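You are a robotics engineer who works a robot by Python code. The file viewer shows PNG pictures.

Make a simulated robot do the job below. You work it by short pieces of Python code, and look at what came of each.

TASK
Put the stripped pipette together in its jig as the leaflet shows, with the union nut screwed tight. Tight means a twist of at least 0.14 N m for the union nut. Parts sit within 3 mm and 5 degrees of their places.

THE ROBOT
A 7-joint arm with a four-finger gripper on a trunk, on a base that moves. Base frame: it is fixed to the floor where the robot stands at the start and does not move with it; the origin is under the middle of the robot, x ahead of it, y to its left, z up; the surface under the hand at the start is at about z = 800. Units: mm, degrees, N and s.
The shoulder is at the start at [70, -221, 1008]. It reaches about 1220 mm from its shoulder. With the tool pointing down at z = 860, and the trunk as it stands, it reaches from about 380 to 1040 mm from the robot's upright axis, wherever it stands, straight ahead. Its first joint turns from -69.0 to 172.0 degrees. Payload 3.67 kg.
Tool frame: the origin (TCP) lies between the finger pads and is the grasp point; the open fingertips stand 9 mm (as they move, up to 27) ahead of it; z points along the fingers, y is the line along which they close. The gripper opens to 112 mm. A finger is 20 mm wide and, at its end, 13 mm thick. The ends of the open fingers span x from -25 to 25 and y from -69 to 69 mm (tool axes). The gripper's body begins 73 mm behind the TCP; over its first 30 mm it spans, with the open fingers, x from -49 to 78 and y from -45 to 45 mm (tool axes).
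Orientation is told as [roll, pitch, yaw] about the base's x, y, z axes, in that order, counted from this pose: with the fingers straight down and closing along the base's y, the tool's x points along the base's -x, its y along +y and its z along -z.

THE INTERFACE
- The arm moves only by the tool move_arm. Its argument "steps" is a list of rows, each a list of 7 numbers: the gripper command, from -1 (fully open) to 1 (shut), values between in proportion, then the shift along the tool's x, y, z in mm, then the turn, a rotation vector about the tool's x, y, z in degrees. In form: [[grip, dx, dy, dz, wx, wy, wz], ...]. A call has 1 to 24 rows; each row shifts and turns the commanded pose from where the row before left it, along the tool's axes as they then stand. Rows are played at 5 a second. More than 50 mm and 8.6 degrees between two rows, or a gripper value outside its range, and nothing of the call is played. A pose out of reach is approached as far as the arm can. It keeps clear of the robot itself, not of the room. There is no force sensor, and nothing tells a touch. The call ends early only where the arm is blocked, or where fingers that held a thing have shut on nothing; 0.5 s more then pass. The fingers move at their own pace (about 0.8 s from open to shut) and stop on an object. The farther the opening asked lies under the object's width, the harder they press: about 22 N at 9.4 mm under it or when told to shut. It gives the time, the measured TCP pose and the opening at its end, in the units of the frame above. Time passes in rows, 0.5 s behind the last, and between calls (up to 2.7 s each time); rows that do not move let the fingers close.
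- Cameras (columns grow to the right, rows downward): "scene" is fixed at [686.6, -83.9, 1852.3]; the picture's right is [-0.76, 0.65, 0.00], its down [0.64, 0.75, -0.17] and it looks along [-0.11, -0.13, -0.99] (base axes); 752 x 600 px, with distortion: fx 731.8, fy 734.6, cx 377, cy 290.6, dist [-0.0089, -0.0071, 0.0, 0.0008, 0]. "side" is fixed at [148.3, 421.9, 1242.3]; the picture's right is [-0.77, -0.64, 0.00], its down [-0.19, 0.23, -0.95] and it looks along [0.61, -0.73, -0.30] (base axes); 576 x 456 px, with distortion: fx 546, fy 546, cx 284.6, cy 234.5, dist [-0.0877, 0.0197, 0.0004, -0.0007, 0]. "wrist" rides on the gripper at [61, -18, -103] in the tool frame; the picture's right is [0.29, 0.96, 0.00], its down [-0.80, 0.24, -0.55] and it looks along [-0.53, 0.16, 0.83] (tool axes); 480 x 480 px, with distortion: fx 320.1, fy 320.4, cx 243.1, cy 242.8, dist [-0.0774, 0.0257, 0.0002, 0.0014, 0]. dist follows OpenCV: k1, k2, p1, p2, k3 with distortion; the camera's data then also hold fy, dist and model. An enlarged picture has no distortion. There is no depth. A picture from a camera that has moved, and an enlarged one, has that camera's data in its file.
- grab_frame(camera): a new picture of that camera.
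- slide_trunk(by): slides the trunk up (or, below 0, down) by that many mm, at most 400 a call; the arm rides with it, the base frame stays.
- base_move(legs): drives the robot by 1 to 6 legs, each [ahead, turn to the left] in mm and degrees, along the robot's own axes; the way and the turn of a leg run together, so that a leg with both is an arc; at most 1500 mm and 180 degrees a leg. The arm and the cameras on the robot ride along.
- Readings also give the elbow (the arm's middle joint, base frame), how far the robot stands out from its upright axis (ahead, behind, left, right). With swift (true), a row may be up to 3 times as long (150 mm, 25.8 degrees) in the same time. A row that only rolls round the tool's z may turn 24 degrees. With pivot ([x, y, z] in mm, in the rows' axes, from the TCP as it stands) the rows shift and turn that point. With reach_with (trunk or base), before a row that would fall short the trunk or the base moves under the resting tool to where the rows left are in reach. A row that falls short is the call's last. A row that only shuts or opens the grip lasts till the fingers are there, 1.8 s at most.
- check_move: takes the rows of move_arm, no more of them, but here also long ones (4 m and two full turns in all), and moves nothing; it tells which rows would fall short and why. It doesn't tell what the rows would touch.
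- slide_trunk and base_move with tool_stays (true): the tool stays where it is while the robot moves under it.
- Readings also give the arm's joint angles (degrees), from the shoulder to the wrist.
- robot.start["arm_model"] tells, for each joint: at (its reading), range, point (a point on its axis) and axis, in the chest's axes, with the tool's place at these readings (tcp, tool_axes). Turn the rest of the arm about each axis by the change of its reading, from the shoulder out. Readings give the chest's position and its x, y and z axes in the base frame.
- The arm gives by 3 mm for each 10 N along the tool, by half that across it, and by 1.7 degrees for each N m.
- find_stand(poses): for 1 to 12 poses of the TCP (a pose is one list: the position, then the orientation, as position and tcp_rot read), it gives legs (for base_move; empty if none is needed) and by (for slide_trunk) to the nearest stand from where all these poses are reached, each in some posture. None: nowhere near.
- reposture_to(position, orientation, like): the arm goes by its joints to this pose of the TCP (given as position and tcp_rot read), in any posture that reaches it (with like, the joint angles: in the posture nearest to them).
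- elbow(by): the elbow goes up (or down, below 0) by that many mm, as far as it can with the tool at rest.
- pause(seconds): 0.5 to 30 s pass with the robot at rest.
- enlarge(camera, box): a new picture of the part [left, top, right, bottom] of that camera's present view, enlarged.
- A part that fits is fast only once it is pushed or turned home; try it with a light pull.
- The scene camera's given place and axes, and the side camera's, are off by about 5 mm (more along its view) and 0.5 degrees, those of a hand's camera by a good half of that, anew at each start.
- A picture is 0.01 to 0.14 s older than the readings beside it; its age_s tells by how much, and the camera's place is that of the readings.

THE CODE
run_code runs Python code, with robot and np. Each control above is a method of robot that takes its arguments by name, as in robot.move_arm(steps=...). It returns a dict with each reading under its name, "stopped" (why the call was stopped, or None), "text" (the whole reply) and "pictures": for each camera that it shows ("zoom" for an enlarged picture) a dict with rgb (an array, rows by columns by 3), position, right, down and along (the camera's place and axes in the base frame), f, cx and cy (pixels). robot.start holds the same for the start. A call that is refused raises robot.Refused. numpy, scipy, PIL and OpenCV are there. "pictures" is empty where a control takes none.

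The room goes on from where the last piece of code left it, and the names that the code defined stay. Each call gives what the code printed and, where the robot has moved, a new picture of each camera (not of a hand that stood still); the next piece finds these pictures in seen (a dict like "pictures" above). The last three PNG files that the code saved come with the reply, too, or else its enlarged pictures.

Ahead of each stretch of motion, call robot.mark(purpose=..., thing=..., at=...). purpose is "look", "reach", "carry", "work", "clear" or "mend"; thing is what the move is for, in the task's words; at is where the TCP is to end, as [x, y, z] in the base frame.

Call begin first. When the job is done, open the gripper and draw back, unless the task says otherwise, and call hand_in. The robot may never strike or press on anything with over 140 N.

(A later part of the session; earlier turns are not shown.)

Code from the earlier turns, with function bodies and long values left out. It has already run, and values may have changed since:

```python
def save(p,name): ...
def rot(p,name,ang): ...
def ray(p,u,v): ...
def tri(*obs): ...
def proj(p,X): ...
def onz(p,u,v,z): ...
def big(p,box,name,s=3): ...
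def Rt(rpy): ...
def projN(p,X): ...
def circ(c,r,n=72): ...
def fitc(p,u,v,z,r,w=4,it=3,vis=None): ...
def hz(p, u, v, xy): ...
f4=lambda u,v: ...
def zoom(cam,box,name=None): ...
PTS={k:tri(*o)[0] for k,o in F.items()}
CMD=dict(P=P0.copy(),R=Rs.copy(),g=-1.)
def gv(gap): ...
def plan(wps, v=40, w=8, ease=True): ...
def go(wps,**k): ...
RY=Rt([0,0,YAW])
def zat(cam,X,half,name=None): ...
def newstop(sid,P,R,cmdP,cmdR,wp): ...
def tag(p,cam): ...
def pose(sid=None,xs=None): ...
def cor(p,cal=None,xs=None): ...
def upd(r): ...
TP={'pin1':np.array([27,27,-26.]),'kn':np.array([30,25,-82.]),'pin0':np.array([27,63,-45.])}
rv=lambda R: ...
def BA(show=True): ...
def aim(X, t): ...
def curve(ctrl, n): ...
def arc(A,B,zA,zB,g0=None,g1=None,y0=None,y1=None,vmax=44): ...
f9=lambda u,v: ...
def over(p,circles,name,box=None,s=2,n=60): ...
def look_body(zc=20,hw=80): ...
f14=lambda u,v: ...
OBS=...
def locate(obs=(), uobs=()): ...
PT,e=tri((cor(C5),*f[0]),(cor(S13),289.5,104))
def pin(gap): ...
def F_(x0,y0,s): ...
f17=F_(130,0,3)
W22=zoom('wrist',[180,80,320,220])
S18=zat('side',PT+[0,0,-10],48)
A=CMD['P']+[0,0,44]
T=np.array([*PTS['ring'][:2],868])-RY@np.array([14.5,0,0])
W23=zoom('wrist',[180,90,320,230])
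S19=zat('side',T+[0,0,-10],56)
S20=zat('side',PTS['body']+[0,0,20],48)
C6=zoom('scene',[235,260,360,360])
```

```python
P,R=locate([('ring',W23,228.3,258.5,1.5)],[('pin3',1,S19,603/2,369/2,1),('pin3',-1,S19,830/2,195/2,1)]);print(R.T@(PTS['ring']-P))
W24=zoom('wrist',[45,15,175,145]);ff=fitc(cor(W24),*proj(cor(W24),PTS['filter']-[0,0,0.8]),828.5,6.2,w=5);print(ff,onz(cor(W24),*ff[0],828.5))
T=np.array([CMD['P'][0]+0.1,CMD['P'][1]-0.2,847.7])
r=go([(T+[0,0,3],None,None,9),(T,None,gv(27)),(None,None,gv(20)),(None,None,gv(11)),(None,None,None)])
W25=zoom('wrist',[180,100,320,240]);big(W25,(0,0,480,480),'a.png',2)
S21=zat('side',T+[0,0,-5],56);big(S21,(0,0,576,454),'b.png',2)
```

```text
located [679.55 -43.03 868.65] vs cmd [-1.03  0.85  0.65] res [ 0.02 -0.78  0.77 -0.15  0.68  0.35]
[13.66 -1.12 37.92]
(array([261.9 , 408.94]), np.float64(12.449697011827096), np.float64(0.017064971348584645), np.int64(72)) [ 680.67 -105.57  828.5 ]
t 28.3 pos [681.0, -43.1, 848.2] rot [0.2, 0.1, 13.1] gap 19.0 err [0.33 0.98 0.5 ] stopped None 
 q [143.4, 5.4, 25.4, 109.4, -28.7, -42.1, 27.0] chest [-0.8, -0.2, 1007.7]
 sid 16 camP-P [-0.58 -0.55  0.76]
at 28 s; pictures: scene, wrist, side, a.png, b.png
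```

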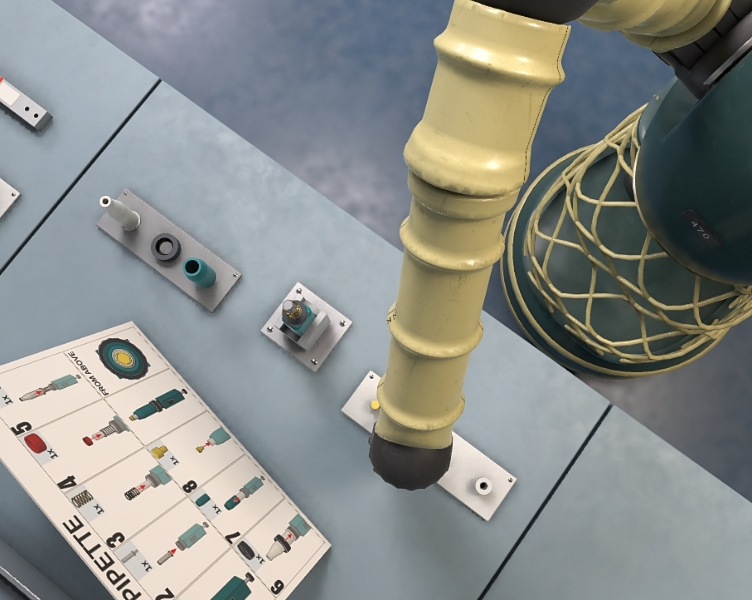

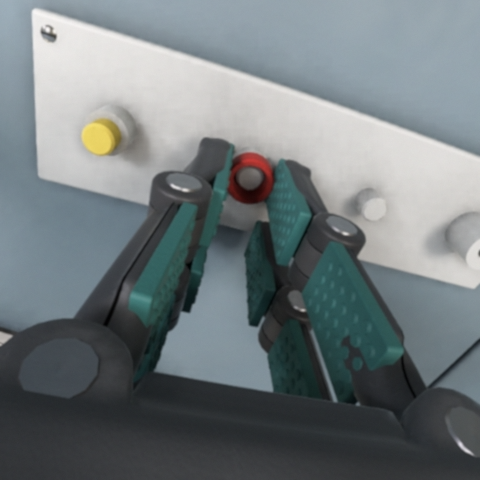

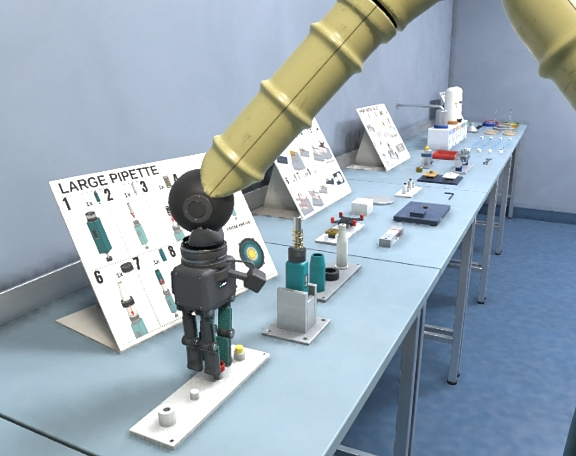

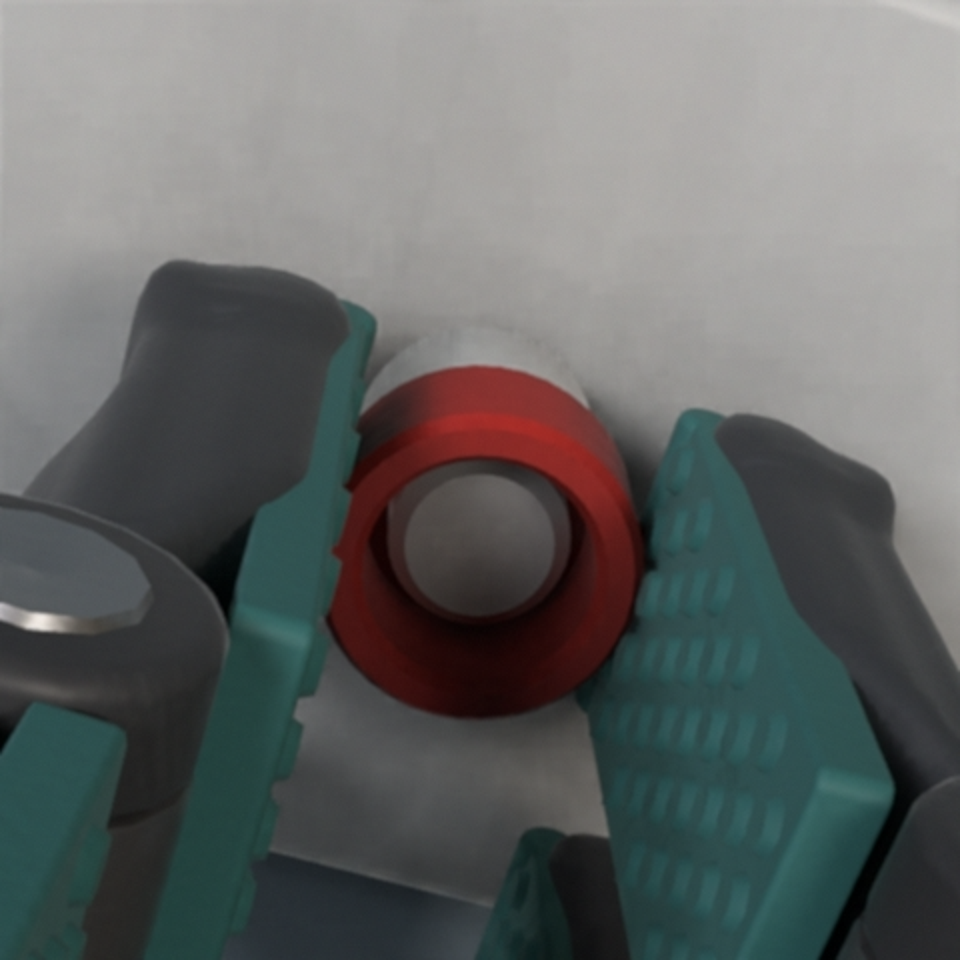

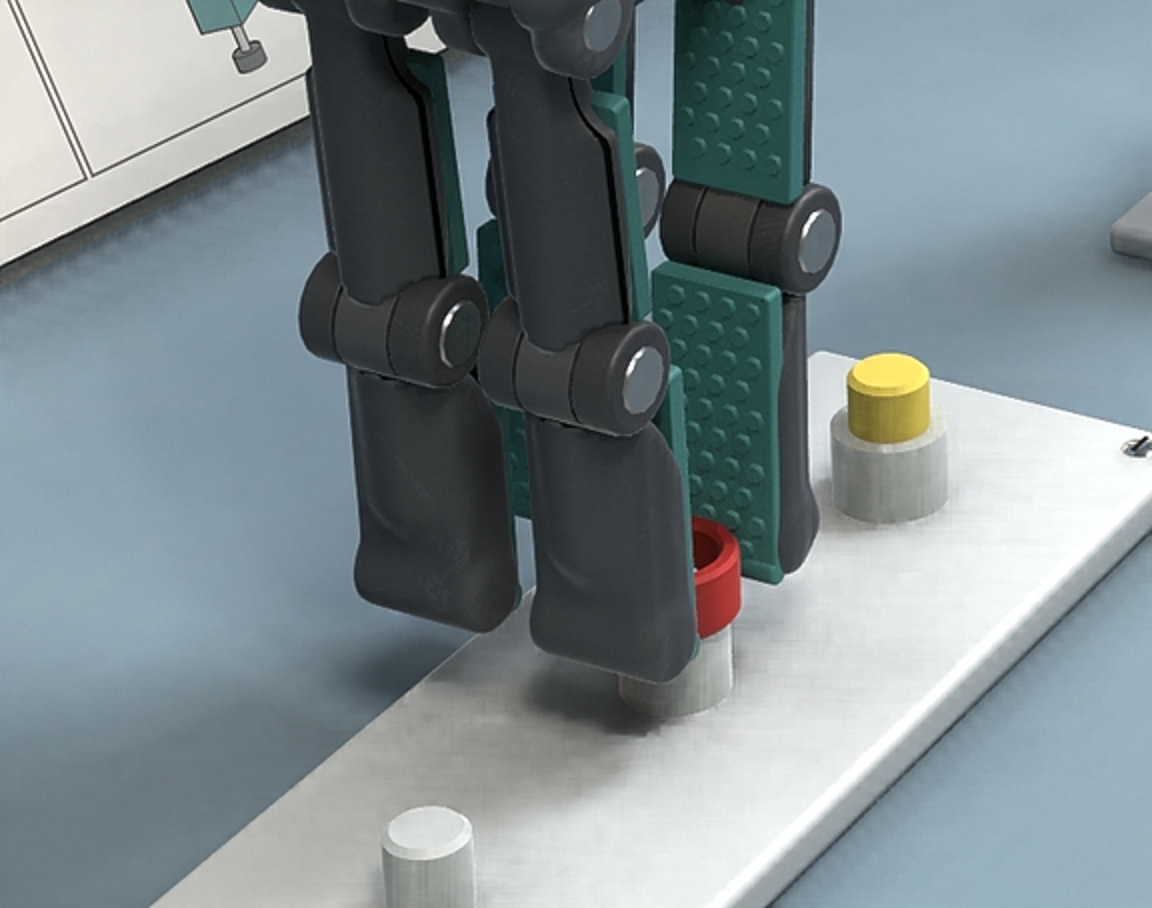

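```python
def intool(p,u,v,z):
    P,R=pose(p['sid']);o,d=ray(cor(p),u,v);o=R.T@(o-P);d=R.T@d;return o+d*(z-o[2])/d[2]
P,R=pose();f=fitc(cor(W25),241,283,P[2]-17.6,7,w=3);rt=intool(W25,*f[0],17.6);print(f,rt)
AX=np.array([684.55,-253.55,0])
T=AX+[0,0,1037.5]-RY@np.array([rt[0],rt[1],0])
robot.mark(purpose='carry',thing='red seal ring',at=[float(T[0]),float(T[1]),1010.])
A=CMD['P']+[0,0,16]
r=go([(A,None,None,8)]+arc(A,T+[0,0,14],1080,1090)+[(T+[0,0,6],None,None),(T,None,None,3)])
W26=zoom('wrist',[180,80,320,220]);big(W26,(0,0,480,480),'a.png',2)
S22=zat('side',PT+[0,0,5],48);big(S22,(130,0,430,454),'b.png',3)
```

```text
(array([241.81, 286.57]), np.float64(14.204139514535258), np.float64(0.02290118831331034), np.int64(36)) [13.71  0.28 17.6 ]
t 32.0 pos [697.1, -251.1, 1037.0] rot [0.1, 0.1, 13.3] gap 19.0 err [-0.86 -0.44 -0.5 ] stopped None 
 q [157.6, 24.3, 19.0, 103.6, -32.2, -64.6, 11.9] chest [-0.9, -0.4, 1007.8]
 sid 17 camP-P [-0.53  0.23  1.51]
at 32 s; pictures: scene, wrist, side, a.png, b.png
```

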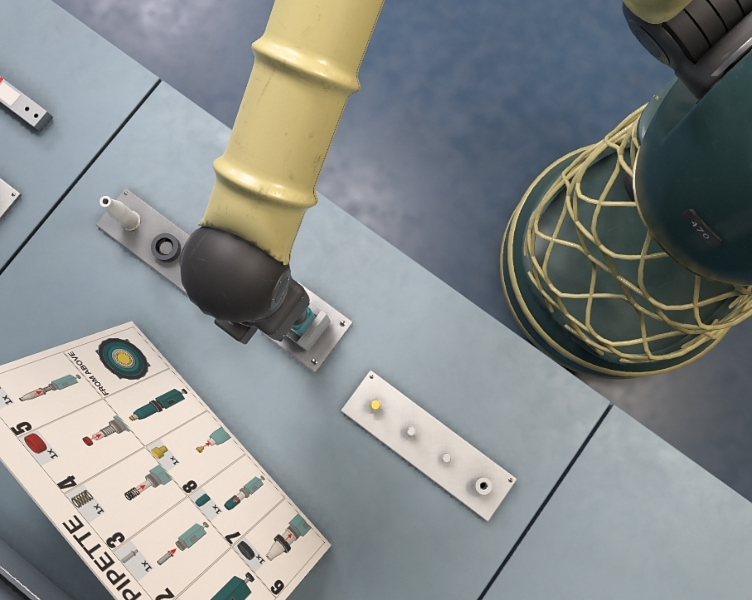

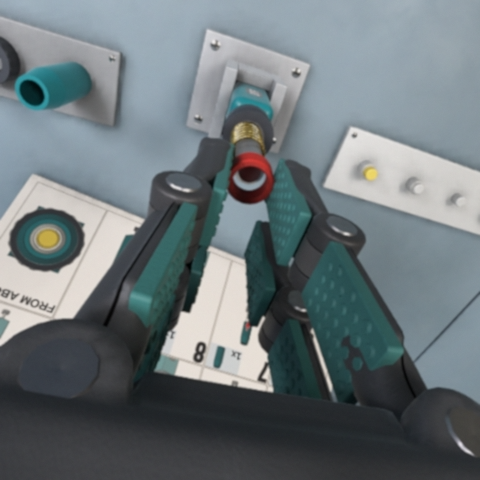

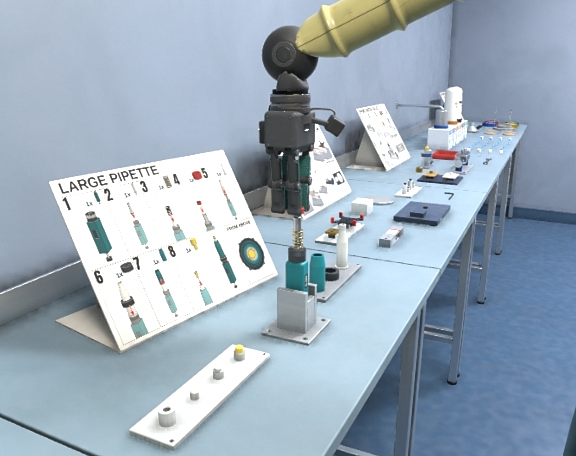

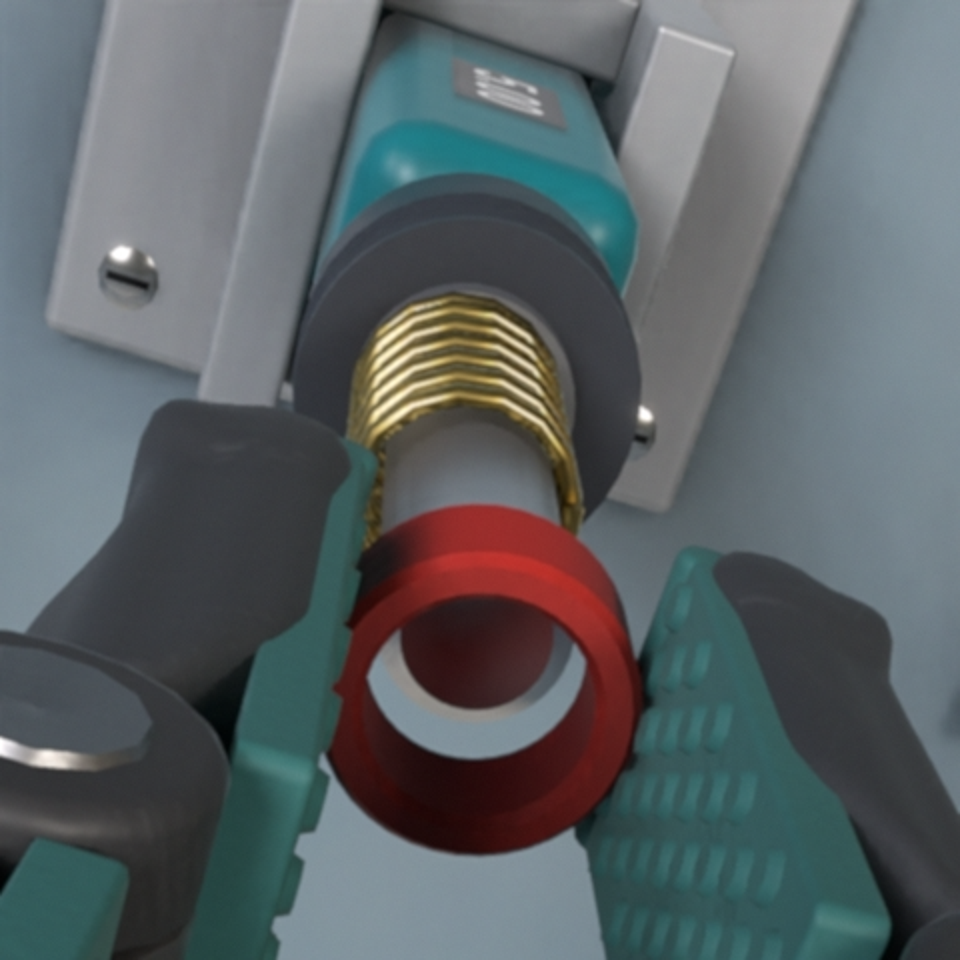

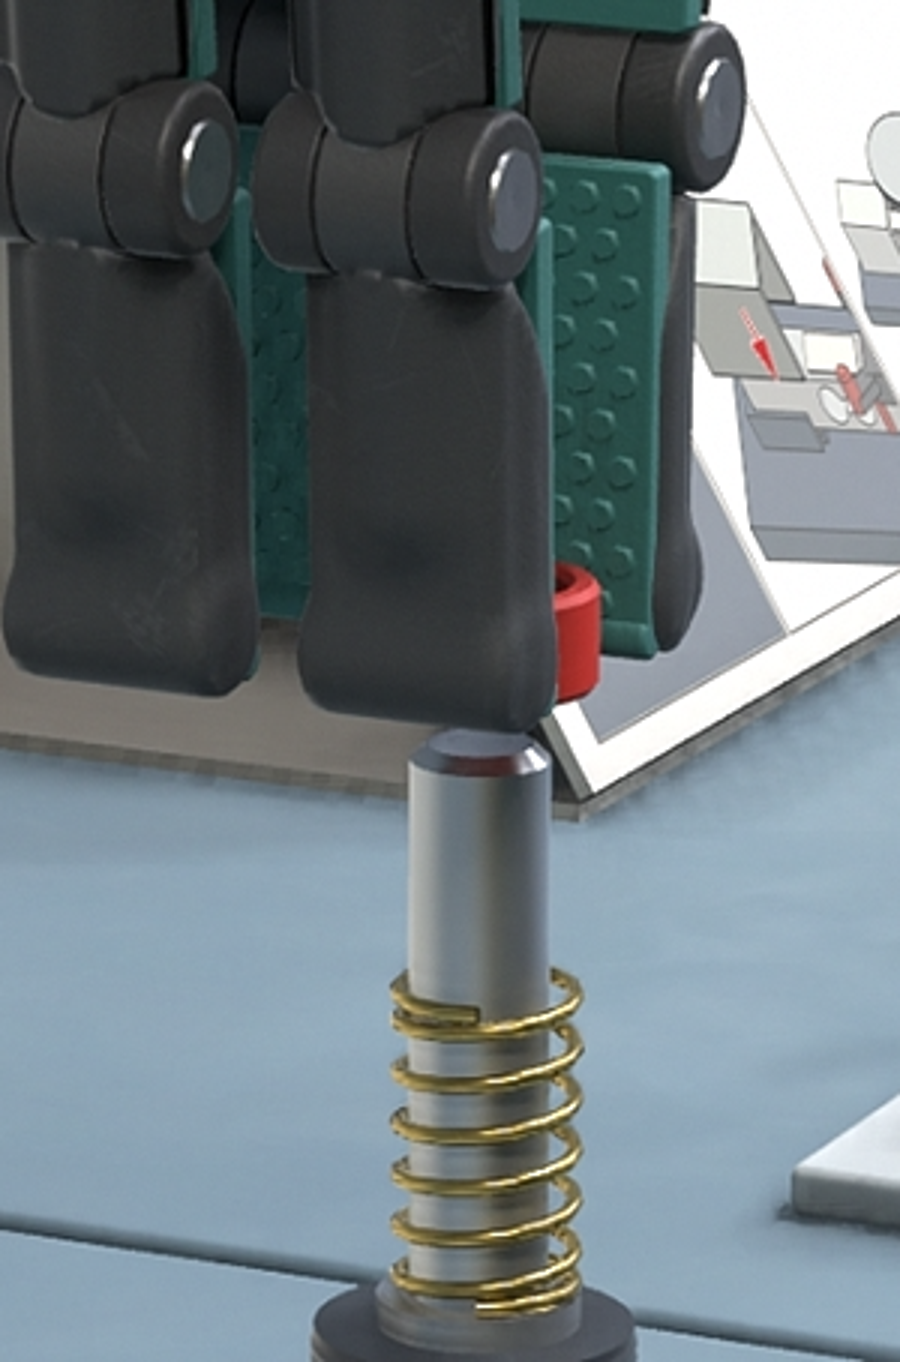

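```python
PTS['PT']=PT
fp=fitc(cor(W26),239,317.5,1004.8,5,w=3);fb=fitc(cor(W26),233,191,948.8,15,w=3);print(fp,fb)
TP['tmp']=pin(19)
P,R=locate([('PT',W26,*fp[0],1),('j4',W26,64,138,1.5)],[('tmp',1,S22,*f17(512,202),1),('tmp',-1,S22,*f17(720,108),1)]);del TP['tmp']
f=fitc(cor(W26),241,355,P[2]-17.6,7,w=3);rt=intool(W26,*f[0],17.6);print(f,rt,P+R@rt,PT)
f=fitc(cor(W26),239,324,P[2]-27.8,6.9,w=3);rb=intool(W26,*f[0],27.8);print(f,rb,P+R@rb)
print([hz(cor(S22),*f17(*a),PT[:2]) for a in[(600,590),(600,680),(408,800),(550,800),(479,742),(391,988),(583,990)]])
```

```text
(array([237.99, 318.59]), np.float64(9.920102655414794), np.float64(0.0008595720761506165), np.int64(40)) (array([231.46, 190.15]), np.float64(30.232851640687784), np.float64(0.08751895947020483), np.int64(50))
located [ 696.96 -251.47 1037.28] vs cmd [-1.   -0.81 -0.22] res [-0.35 -0.09  0.68 -0.23  0.93 -0.44 -0.67  0.54]
(array([239.88, 352.91]), np.float64(13.76684208326871), np.float64(0.06845096674004836), np.int64(38)) [13.89  0.01 17.6 ] [ 683.41 -254.63 1019.71] [ 684.68 -253.81 1004.83]
(array([237.34, 328.22]), np.float64(13.927544899193842), np.float64(0.015191505822326423), np.int64(40)) [12.9  0.2 27.8] [ 684.3  -254.19 1009.5 ]
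[array([  10.9 , 1019.42]), array([  10.98, 1010.92]), array([ -6.58, 999.42]), array([  6.48, 999.48]), array([  -0.08, 1004.98]), array([ -8.11, 981.35]), array([  9.66, 981.25])]
at 32 s; pictures: none, as the robot has not moved
```

```python
A=CMD['P']+[0.85,0.65,-2]
r=go([(A,None,None),(A+[0,0,-10],None,None,2.5)])
W27=zoom('wrist',[180,80,320,220]);big(W27,(0,0,480,480),'a.png',2)
S23=zat('side',PT+[0,0,5],48);big(S23,(130,0,430,454),'b.png',3)
```

```text
t 33.4 pos [698.7, -251.1, 1025.6] rot [0.1, 0.2, 13.2] gap 19.0 err [-0.11 -1.09  0.1 ] stopped None 
 q [156.9, 24.1, 18.7, 104.1, -32.5, -63.4, 12.1] chest [-0.9, -0.5, 1007.8]
 sid 18 camP-P [-1.18  0.58  0.07]
at 33 s; pictures: scene, wrist, side, a.png, b.png
```

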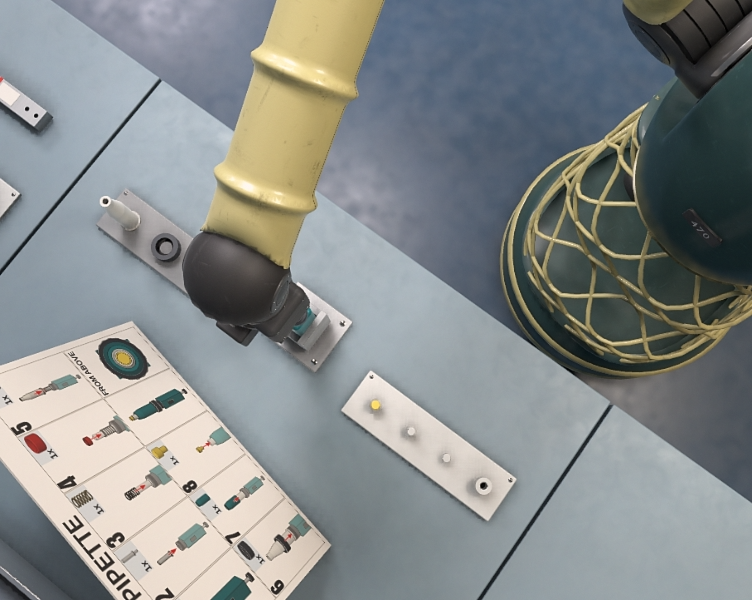

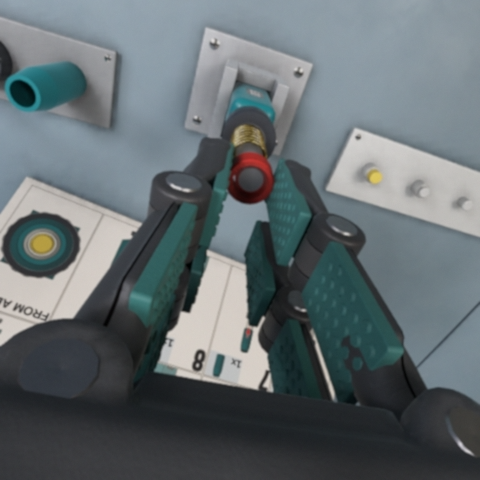

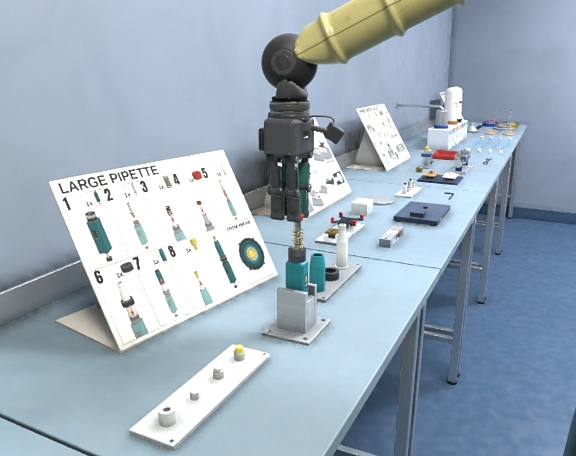

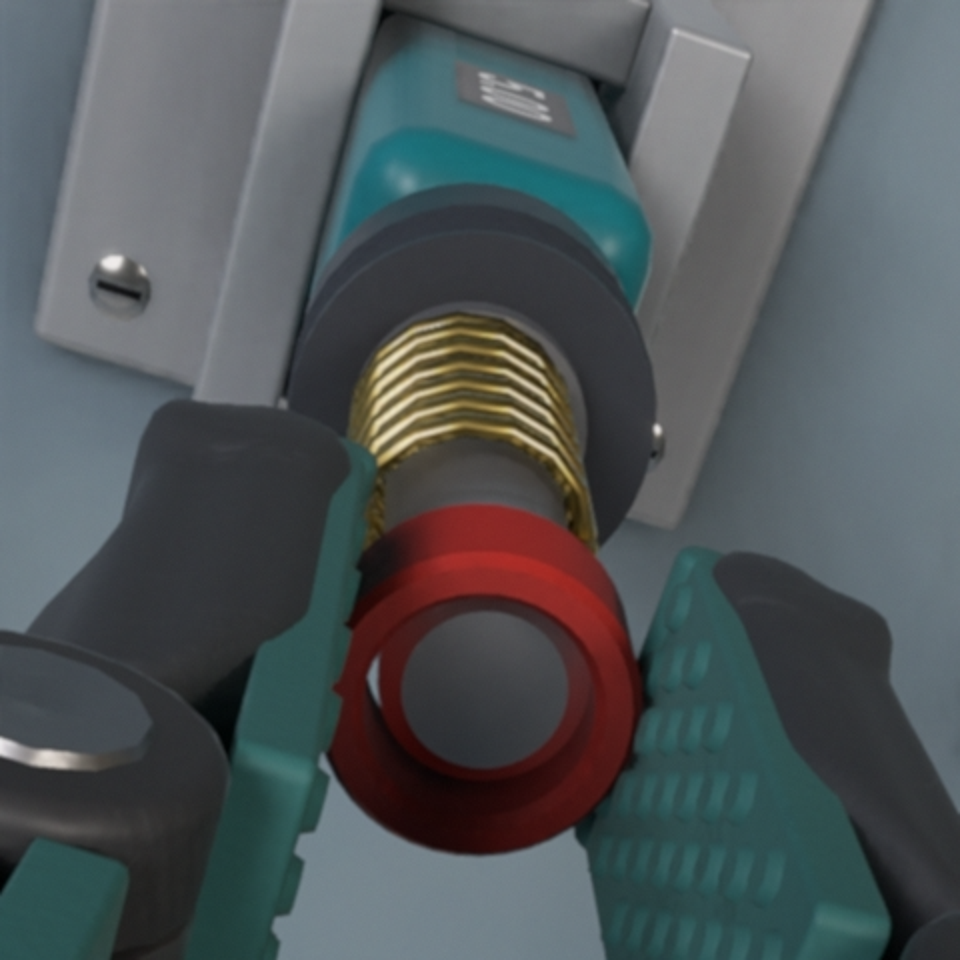

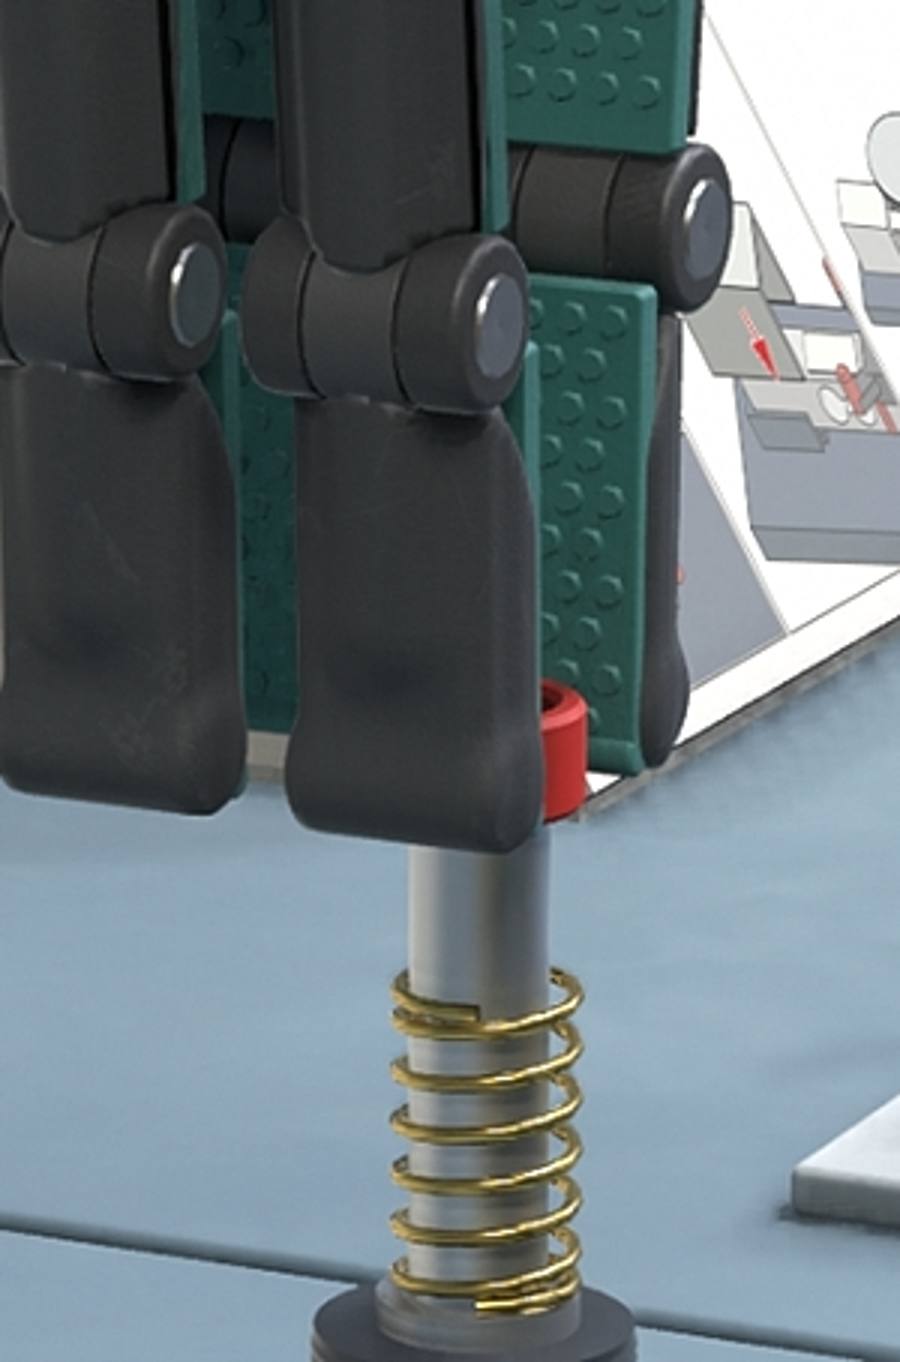

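```python
A=CMD['P']+[0,0.3,-12]
r=go([(A,None,None,6),(A+[0,0,-5],None,None,2.5)])
W27=zoom('wrist',[180,80,320,220]);big(W27,(0,0,480,480),'a.png',2)
S23=zat('side',PT+[0,0,5],48);big(S23,(130,0,430,454),'b.png',3)
```

```text
t 34.6 pos [697.2, -250.9, 1009.6] rot [0.1, 0.2, 13.2] gap 19.0 err [-1.61 -1.19  1.1 ] stopped None 
 q [156.2, 24.0, 18.2, 105.2, -32.9, -61.6, 12.4] chest [-0.8, -0.3, 1007.9]
 sid 19 camP-P [ 0.43 -1.06 -0.55]
at 35 s; pictures: scene, wrist, side, a.png, b.png
```

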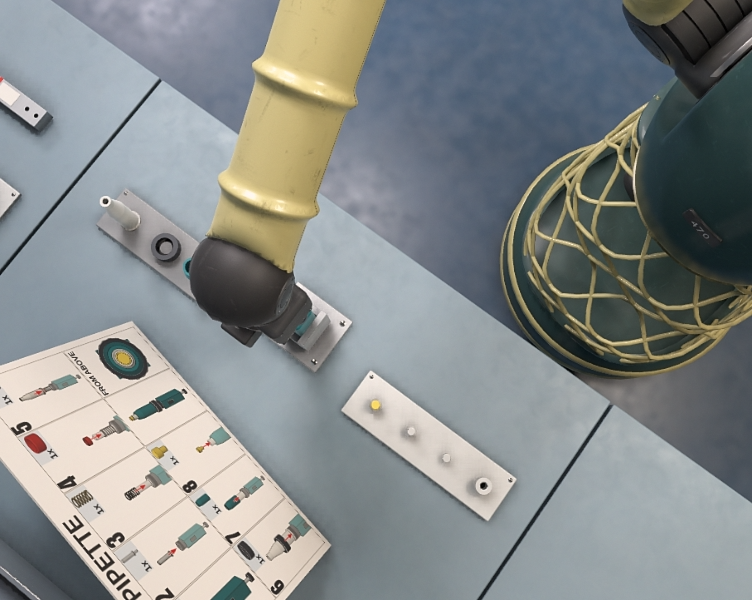

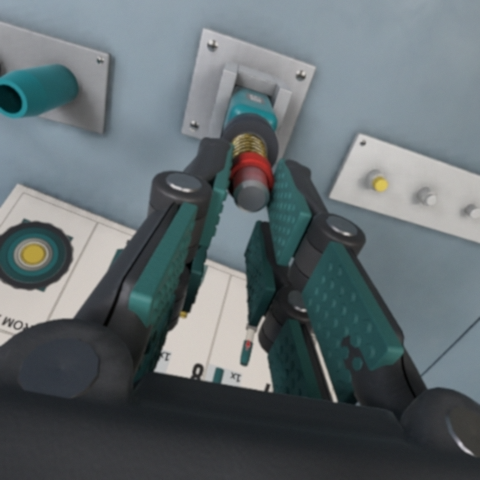

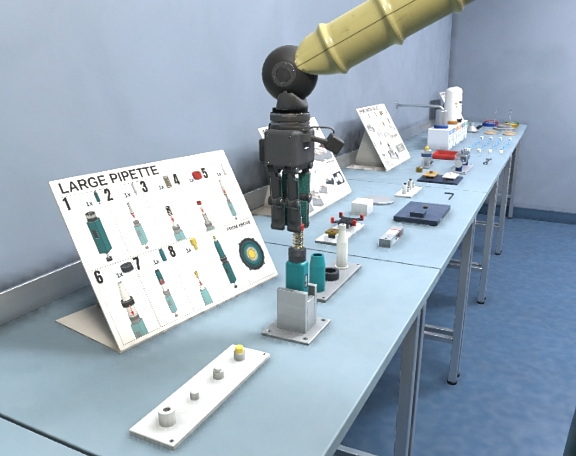

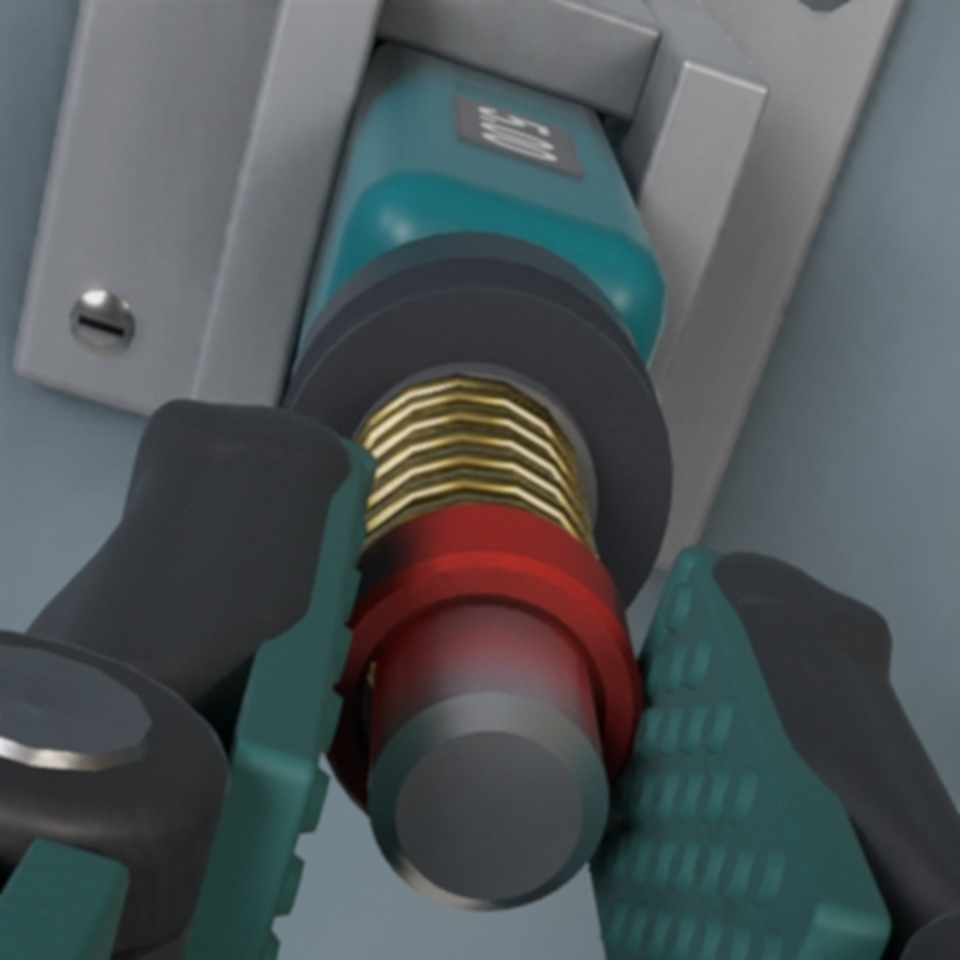

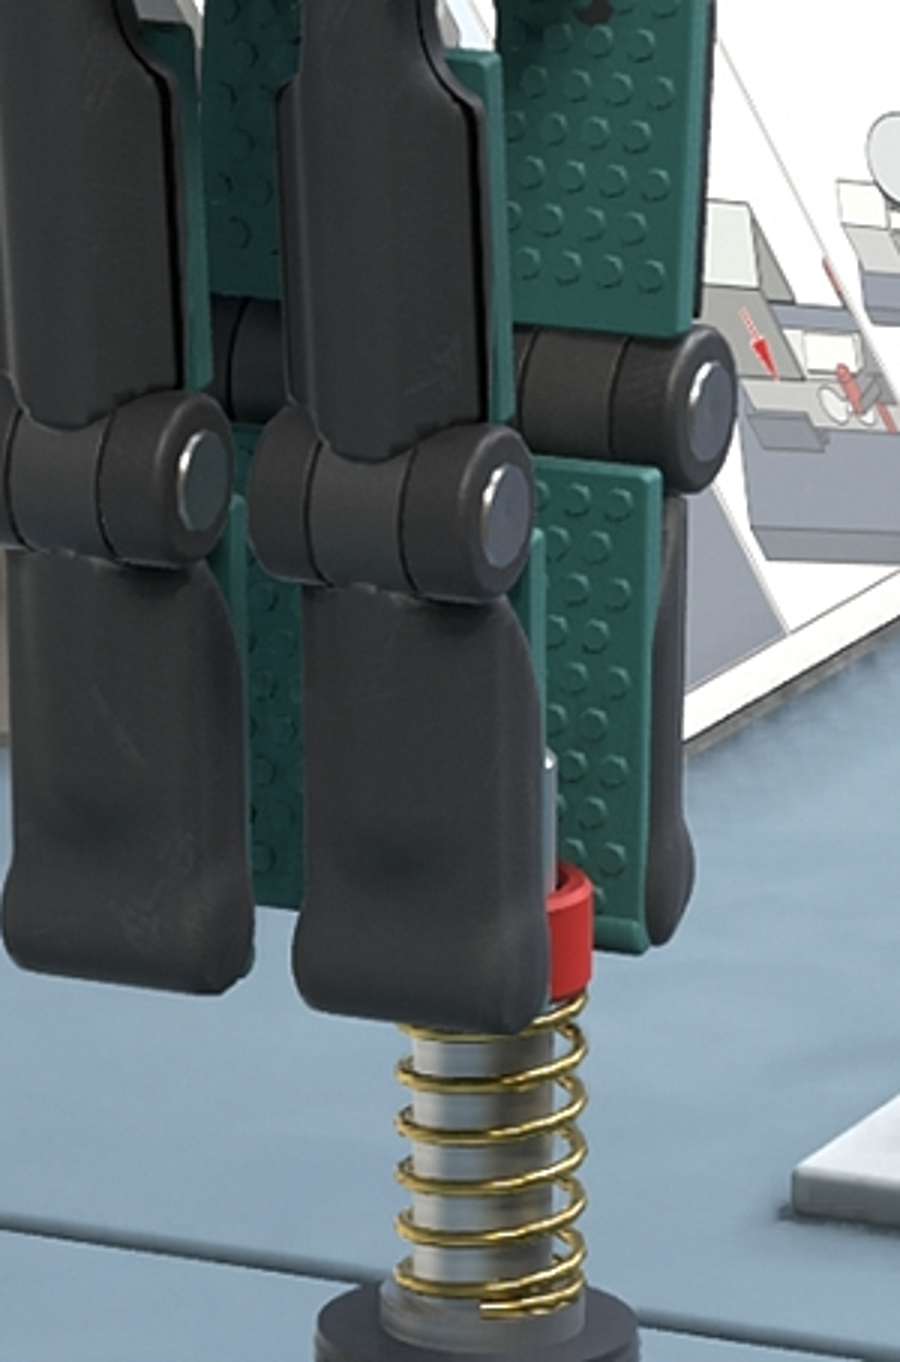

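```python
print(CMD['P']+RY@np.array([13.85,0.05,0]))
A=CMD['P']+[0,0,36]
robot.mark(purpose='clear',thing='red seal ring',at=A.tolist())
r=go([(None,None,gv(32)),(A,None,None,18)])
T=np.array([*PTS['cone'][:2],948])
robot.mark(purpose='reach',thing='tip cone',at=[float(T[0]),float(T[1]),870.])
r=go(arc(A,T,1075,1030,gv(32),gv(44)))
W28=zat('wrist',PTS['cone']-[0,0,40],90);big(W28,(0,0,480,480),'a.png',2)
S24=zat('side',T+[0,0,-35],56);big(S24,(0,0,576,454),'b.png',2)
W29=zoom('wrist',[270,80,430,240]);big(W29,(0,0,480,480),'c.png',2)
```

```text
[ 685.32 -252.85 1008.5 ]
t 35.9 pos [698.2, -249.5, 1043.9] rot [0.2, 0.0, 13.3] gap 32.4 err [-0.61  0.21 -0.6 ] stopped None 
 q [157.7, 24.2, 19.4, 103.1, -32.0, -65.4, 11.9] chest [-0.8, -0.6, 1007.4]
 sid 20 camP-P [-1.25 -0.54  0.53]
t 39.5 pos [780.9, -538.5, 946.1] rot [0.2, 0.2, 13.4] gap 44.7 err [-1.23 -0.26 -1.9 ] stopped None 
 q [146.3, 39.0, 9.9, 83.5, -41.3, -67.8, -9.6] chest [-0.5, -1.5, 1008.0]
 sid 21 camP-P [0.41 0.15 1.23]
at 39 s; pictures: scene, wrist, side, a.png, b.png, c.png
```

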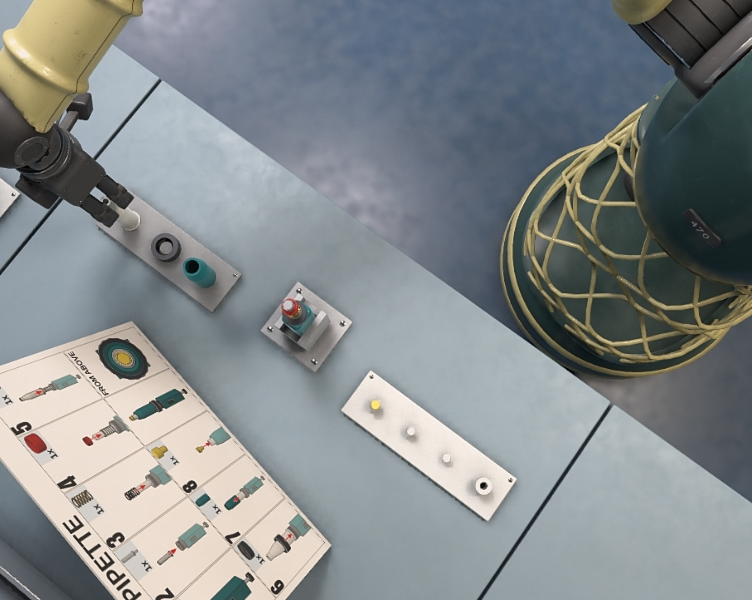

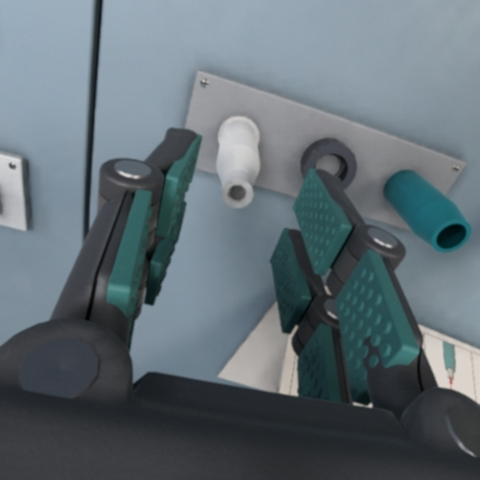

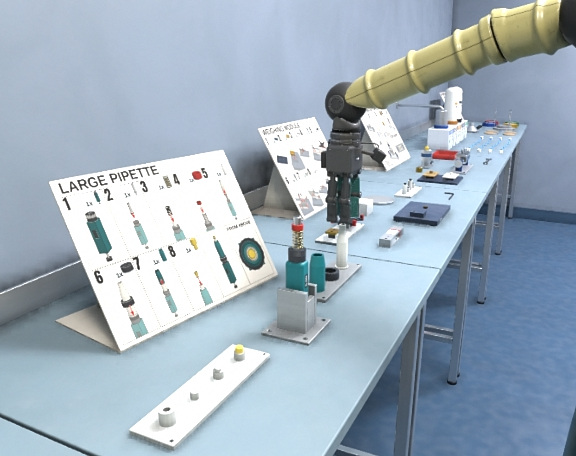

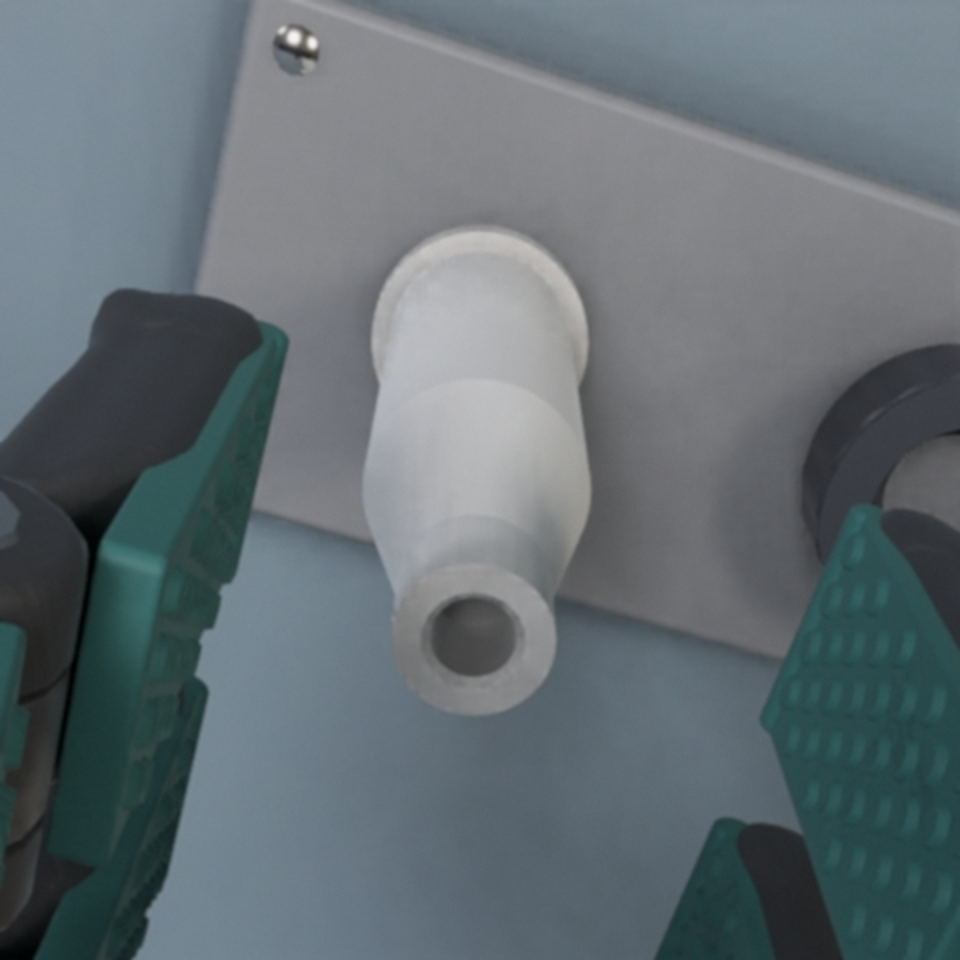

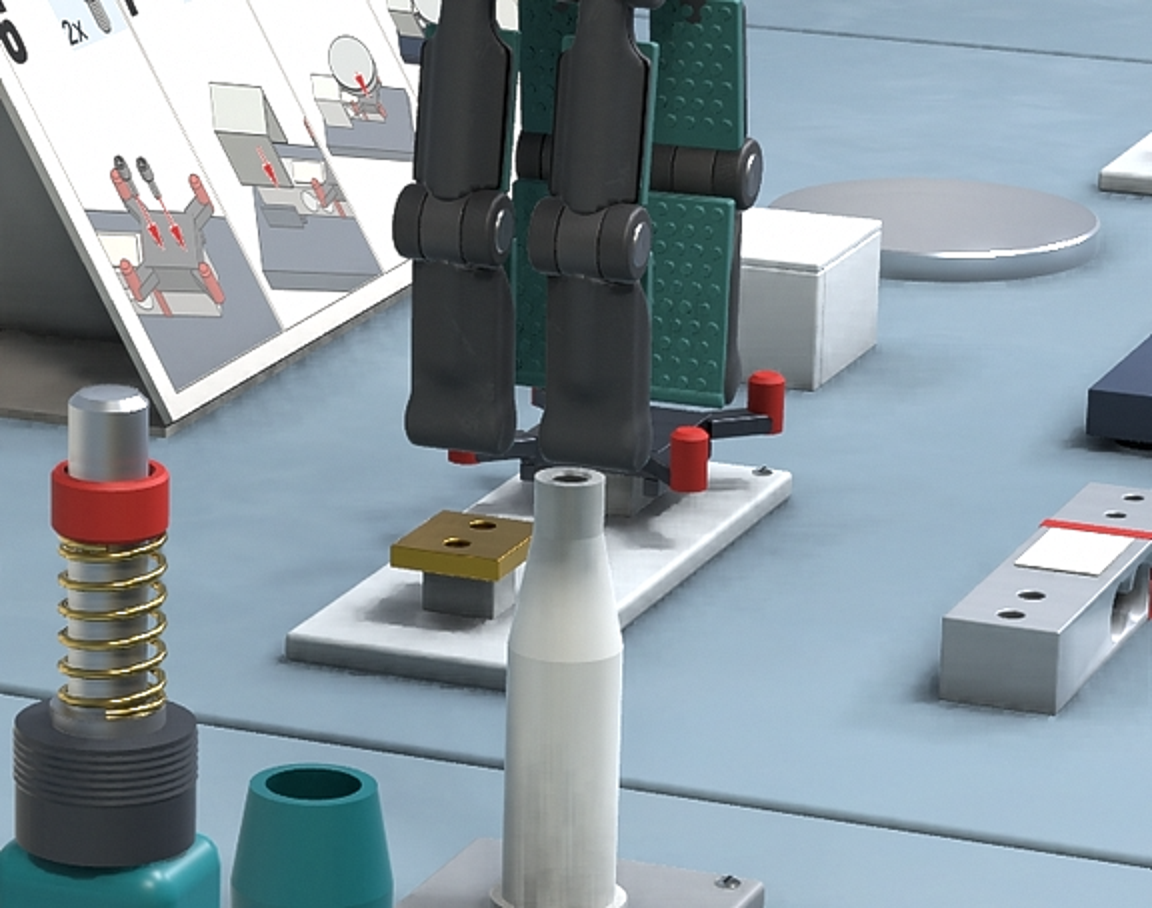

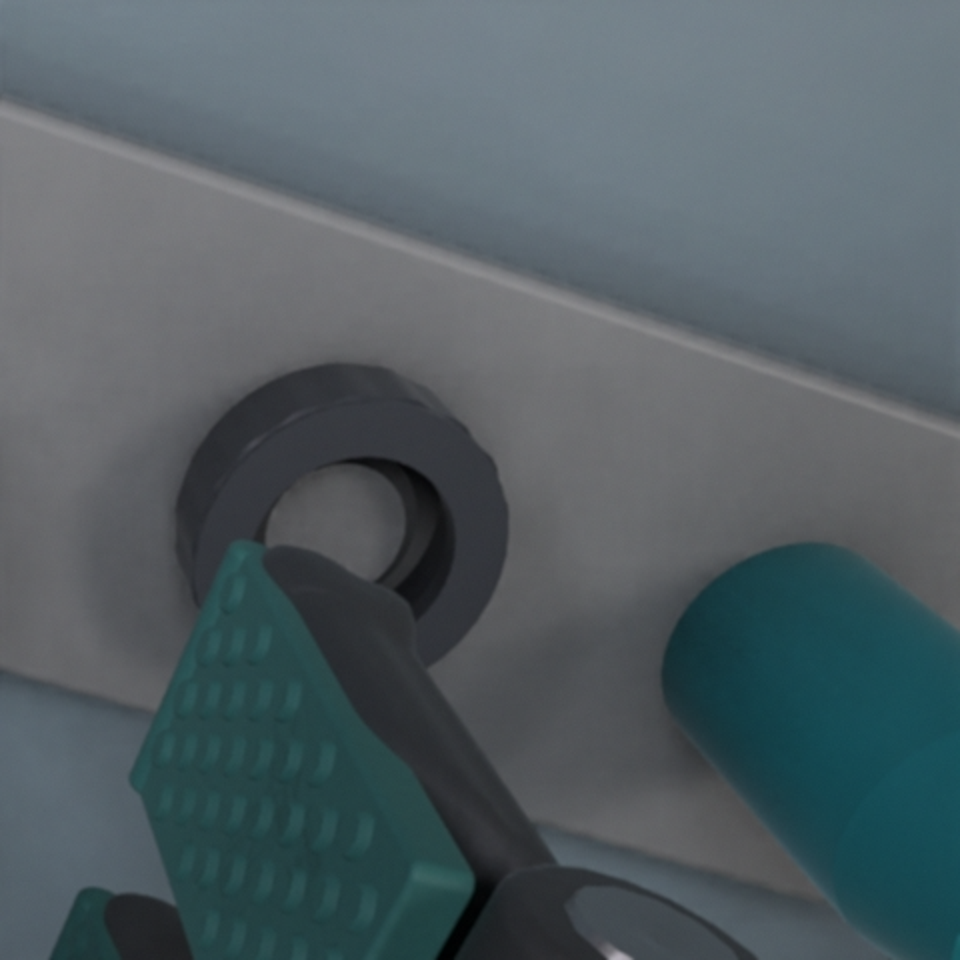

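```python
W30=zoom('wrist',[370,150,480,260]);big(W30,(0,0,480,480),'a.png',2)
fc=fitc(cor(W28),237.5,320,908.5,7.5,w=3);fn=fitc(cor(W29),178,276,825.8,13,w=4);fs=fitc(cor(W30),*proj(cor(W30),PTS['sleeve']),882.6,9.5,w=10,it=5);print(fc,fn,fs,proj(cor(W30),PTS['t1'])*2)
OBS+=[('cone',W28,*fc[0],1),('nut',W29,*fn[0],1.2),('t2',W28,148.3,24.5,1.5),('sleeve',W30,*fs[0],1.5),('t2',S24,364,441,1)]
BA();P,R=pose();print(R.T@(PTS['cone']-P),P-CMD['P'])
C7=zoom('scene',[235,260,360,360],'b.png');S25=zat('side',PTS['body']+[0,0,20],48);big(S25,(200,80,380,340),'c.png',4)
f=fitc(cor(C7),318,268,1004.8,5,w=4);print(f,onz(cor(C7),*f[0],1004.8))
f=fitc(cor(C7),*proj(cor(C7),[*PT[:2],992]),992,9.6,w=4);print(f,onz(cor(C7),*f[0],992))
f=fitc(cor(C7),*proj(cor(C7),PTS['body']),948.8,15,w=4);print(f,onz(cor(C7),*f[0],948.8))
```

```text
(array([236.27, 320.32]), np.float64(14.997810431812553), np.float64(0.02058949163527446), np.int64(56)) (array([175.61, 278.62]), np.float64(25.520210883254684), np.float64(0.04997269296326223), np.int64(43)) (array([348.17, 373.24]), np.float64(18.70293407141137), np.float64(0.0233531698855991), np.int64(72)) [760.45 180.16]
scene [ 1.42  1.27 12.73  0.1  -0.5  -0.06] [1.78 1.87 0.86 0.11 0.11 0.05]
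side [-2.63  1.02 -4.38  0.19  0.01  0.11] [0.94 1.09 1.04 0.07 0.06 0.09]
wrist [ 0.85 -0.87  2.4  -0.04  0.18 -0.  ] [0.17 0.28 0.32 0.09 0.08 0.06]
body [ 684.61 -253.6   948.68] [0.36 0.29 0.5 ]
cone [ 782.48 -538.9   908.27] [0.5  0.41 0.61]
filter [ 680.3  -105.68  829.1 ] [0.46 0.36 0.5 ]
hold [639.03  69.99 828.55] [0.49 0.37 0.53]
j1 [ 659.84 -299.26  807.63] [0.49 0.38 0.62]
j2 [ 642.08 -223.24  807.56] [0.47 0.35 0.58]
j3 [ 708.15 -207.65  807.57] [0.5  0.39 0.61]
j4 [ 726.11 -283.87  806.47] [0.53 0.4  1.38]
nut [ 766.06 -470.8   825.45] [0.54 0.47 0.62]
peg [652.7   11.11 820.27] [0.48 0.36 0.53]
piston [639.13  69.8  884.53] [0.43 0.3  0.49]
ring [666.56 -47.33 830.51] [0.46 0.36 0.51]
sleeve [ 750.4  -402.65  882.34] [0.45 0.41 0.49]
spring [650.25  28.06 838.49] [0.59 0.45 0.81]
spring2 [630.7   51.01 838.11] [0.51 0.42 0.67]
t1 [ 715.2  -376.64  809.26] [0.53 0.45 0.58]
t2 [ 762.38 -577.13  809.13] [0.6  0.56 0.63]
w1 [605.31  90.64 809.4 ] [0.47 0.36 0.5 ]
w2 [ 659.37 -139.1   809.27] [0.5  0.42 0.51]
col [14.55 -0.2  55.52] [0.33 0.2  0.42]
kn [ 24.96  28.18 -79.02] [0.48 0.15 0.49]
pin0 [ 25.94  68.7  -41.47] [0.6  0.33 0.5 ]
pin1 [ 25.68  33.46 -23.51] [0.33 0.18 0.47]
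pin2 [ 25.65  19.18 -23.99] [0.31 0.12 0.43]
pin3 [ 25.66  29.28 -23.21] [0.34 0.18 0.48]
0 [ 0.16 -0.09  0.45  0.01 -0.03 -0.02]
1 [-1.5  -0.53 -1.29 -0.06  0.05  0.08]
2 [ 0.07 -0.17 -0.09 -0.06  0.04  0.02]
3 [0.18 0.64 0.31 0.04 0.01 0.03]
4 [-0.22 -0.16 -0.25  0.02 -0.03  0.06]
5 [ 0.02 -1.    0.98 -0.07 -0.06  0.04]
8 [ 0.32  0.49  0.26 -0.    0.01  0.04]
21 [-0.02  0.15  0.11  0.01  0.01  0.02]
rms 0.5226560527806684 [(((-25, 56.5, -39), 'wrist', 0), array([-0.47,  2.06]))]
[-1.57 -1.04 37.93] [-1.25 -0.11 -1.79]
(array([318.02, 268.59]), np.float64(10.026605671169333), np.float64(0.010946250914891653), np.int64(72)) [ 684.72 -254.03 1004.8 ]
(array([326.89, 278.04]), np.float64(19.21176286512227), np.float64(0.015436253584698356), np.int64(56)) [ 684.58 -254.07  992.  ]
(array([354.86, 311.29]), np.float64(30.283136942787056), np.float64(0.08550901322682058), np.int64(55)) [ 684.54 -253.7   948.8 ]
at 39 s; pictures: a.png, b.png, c.png
```

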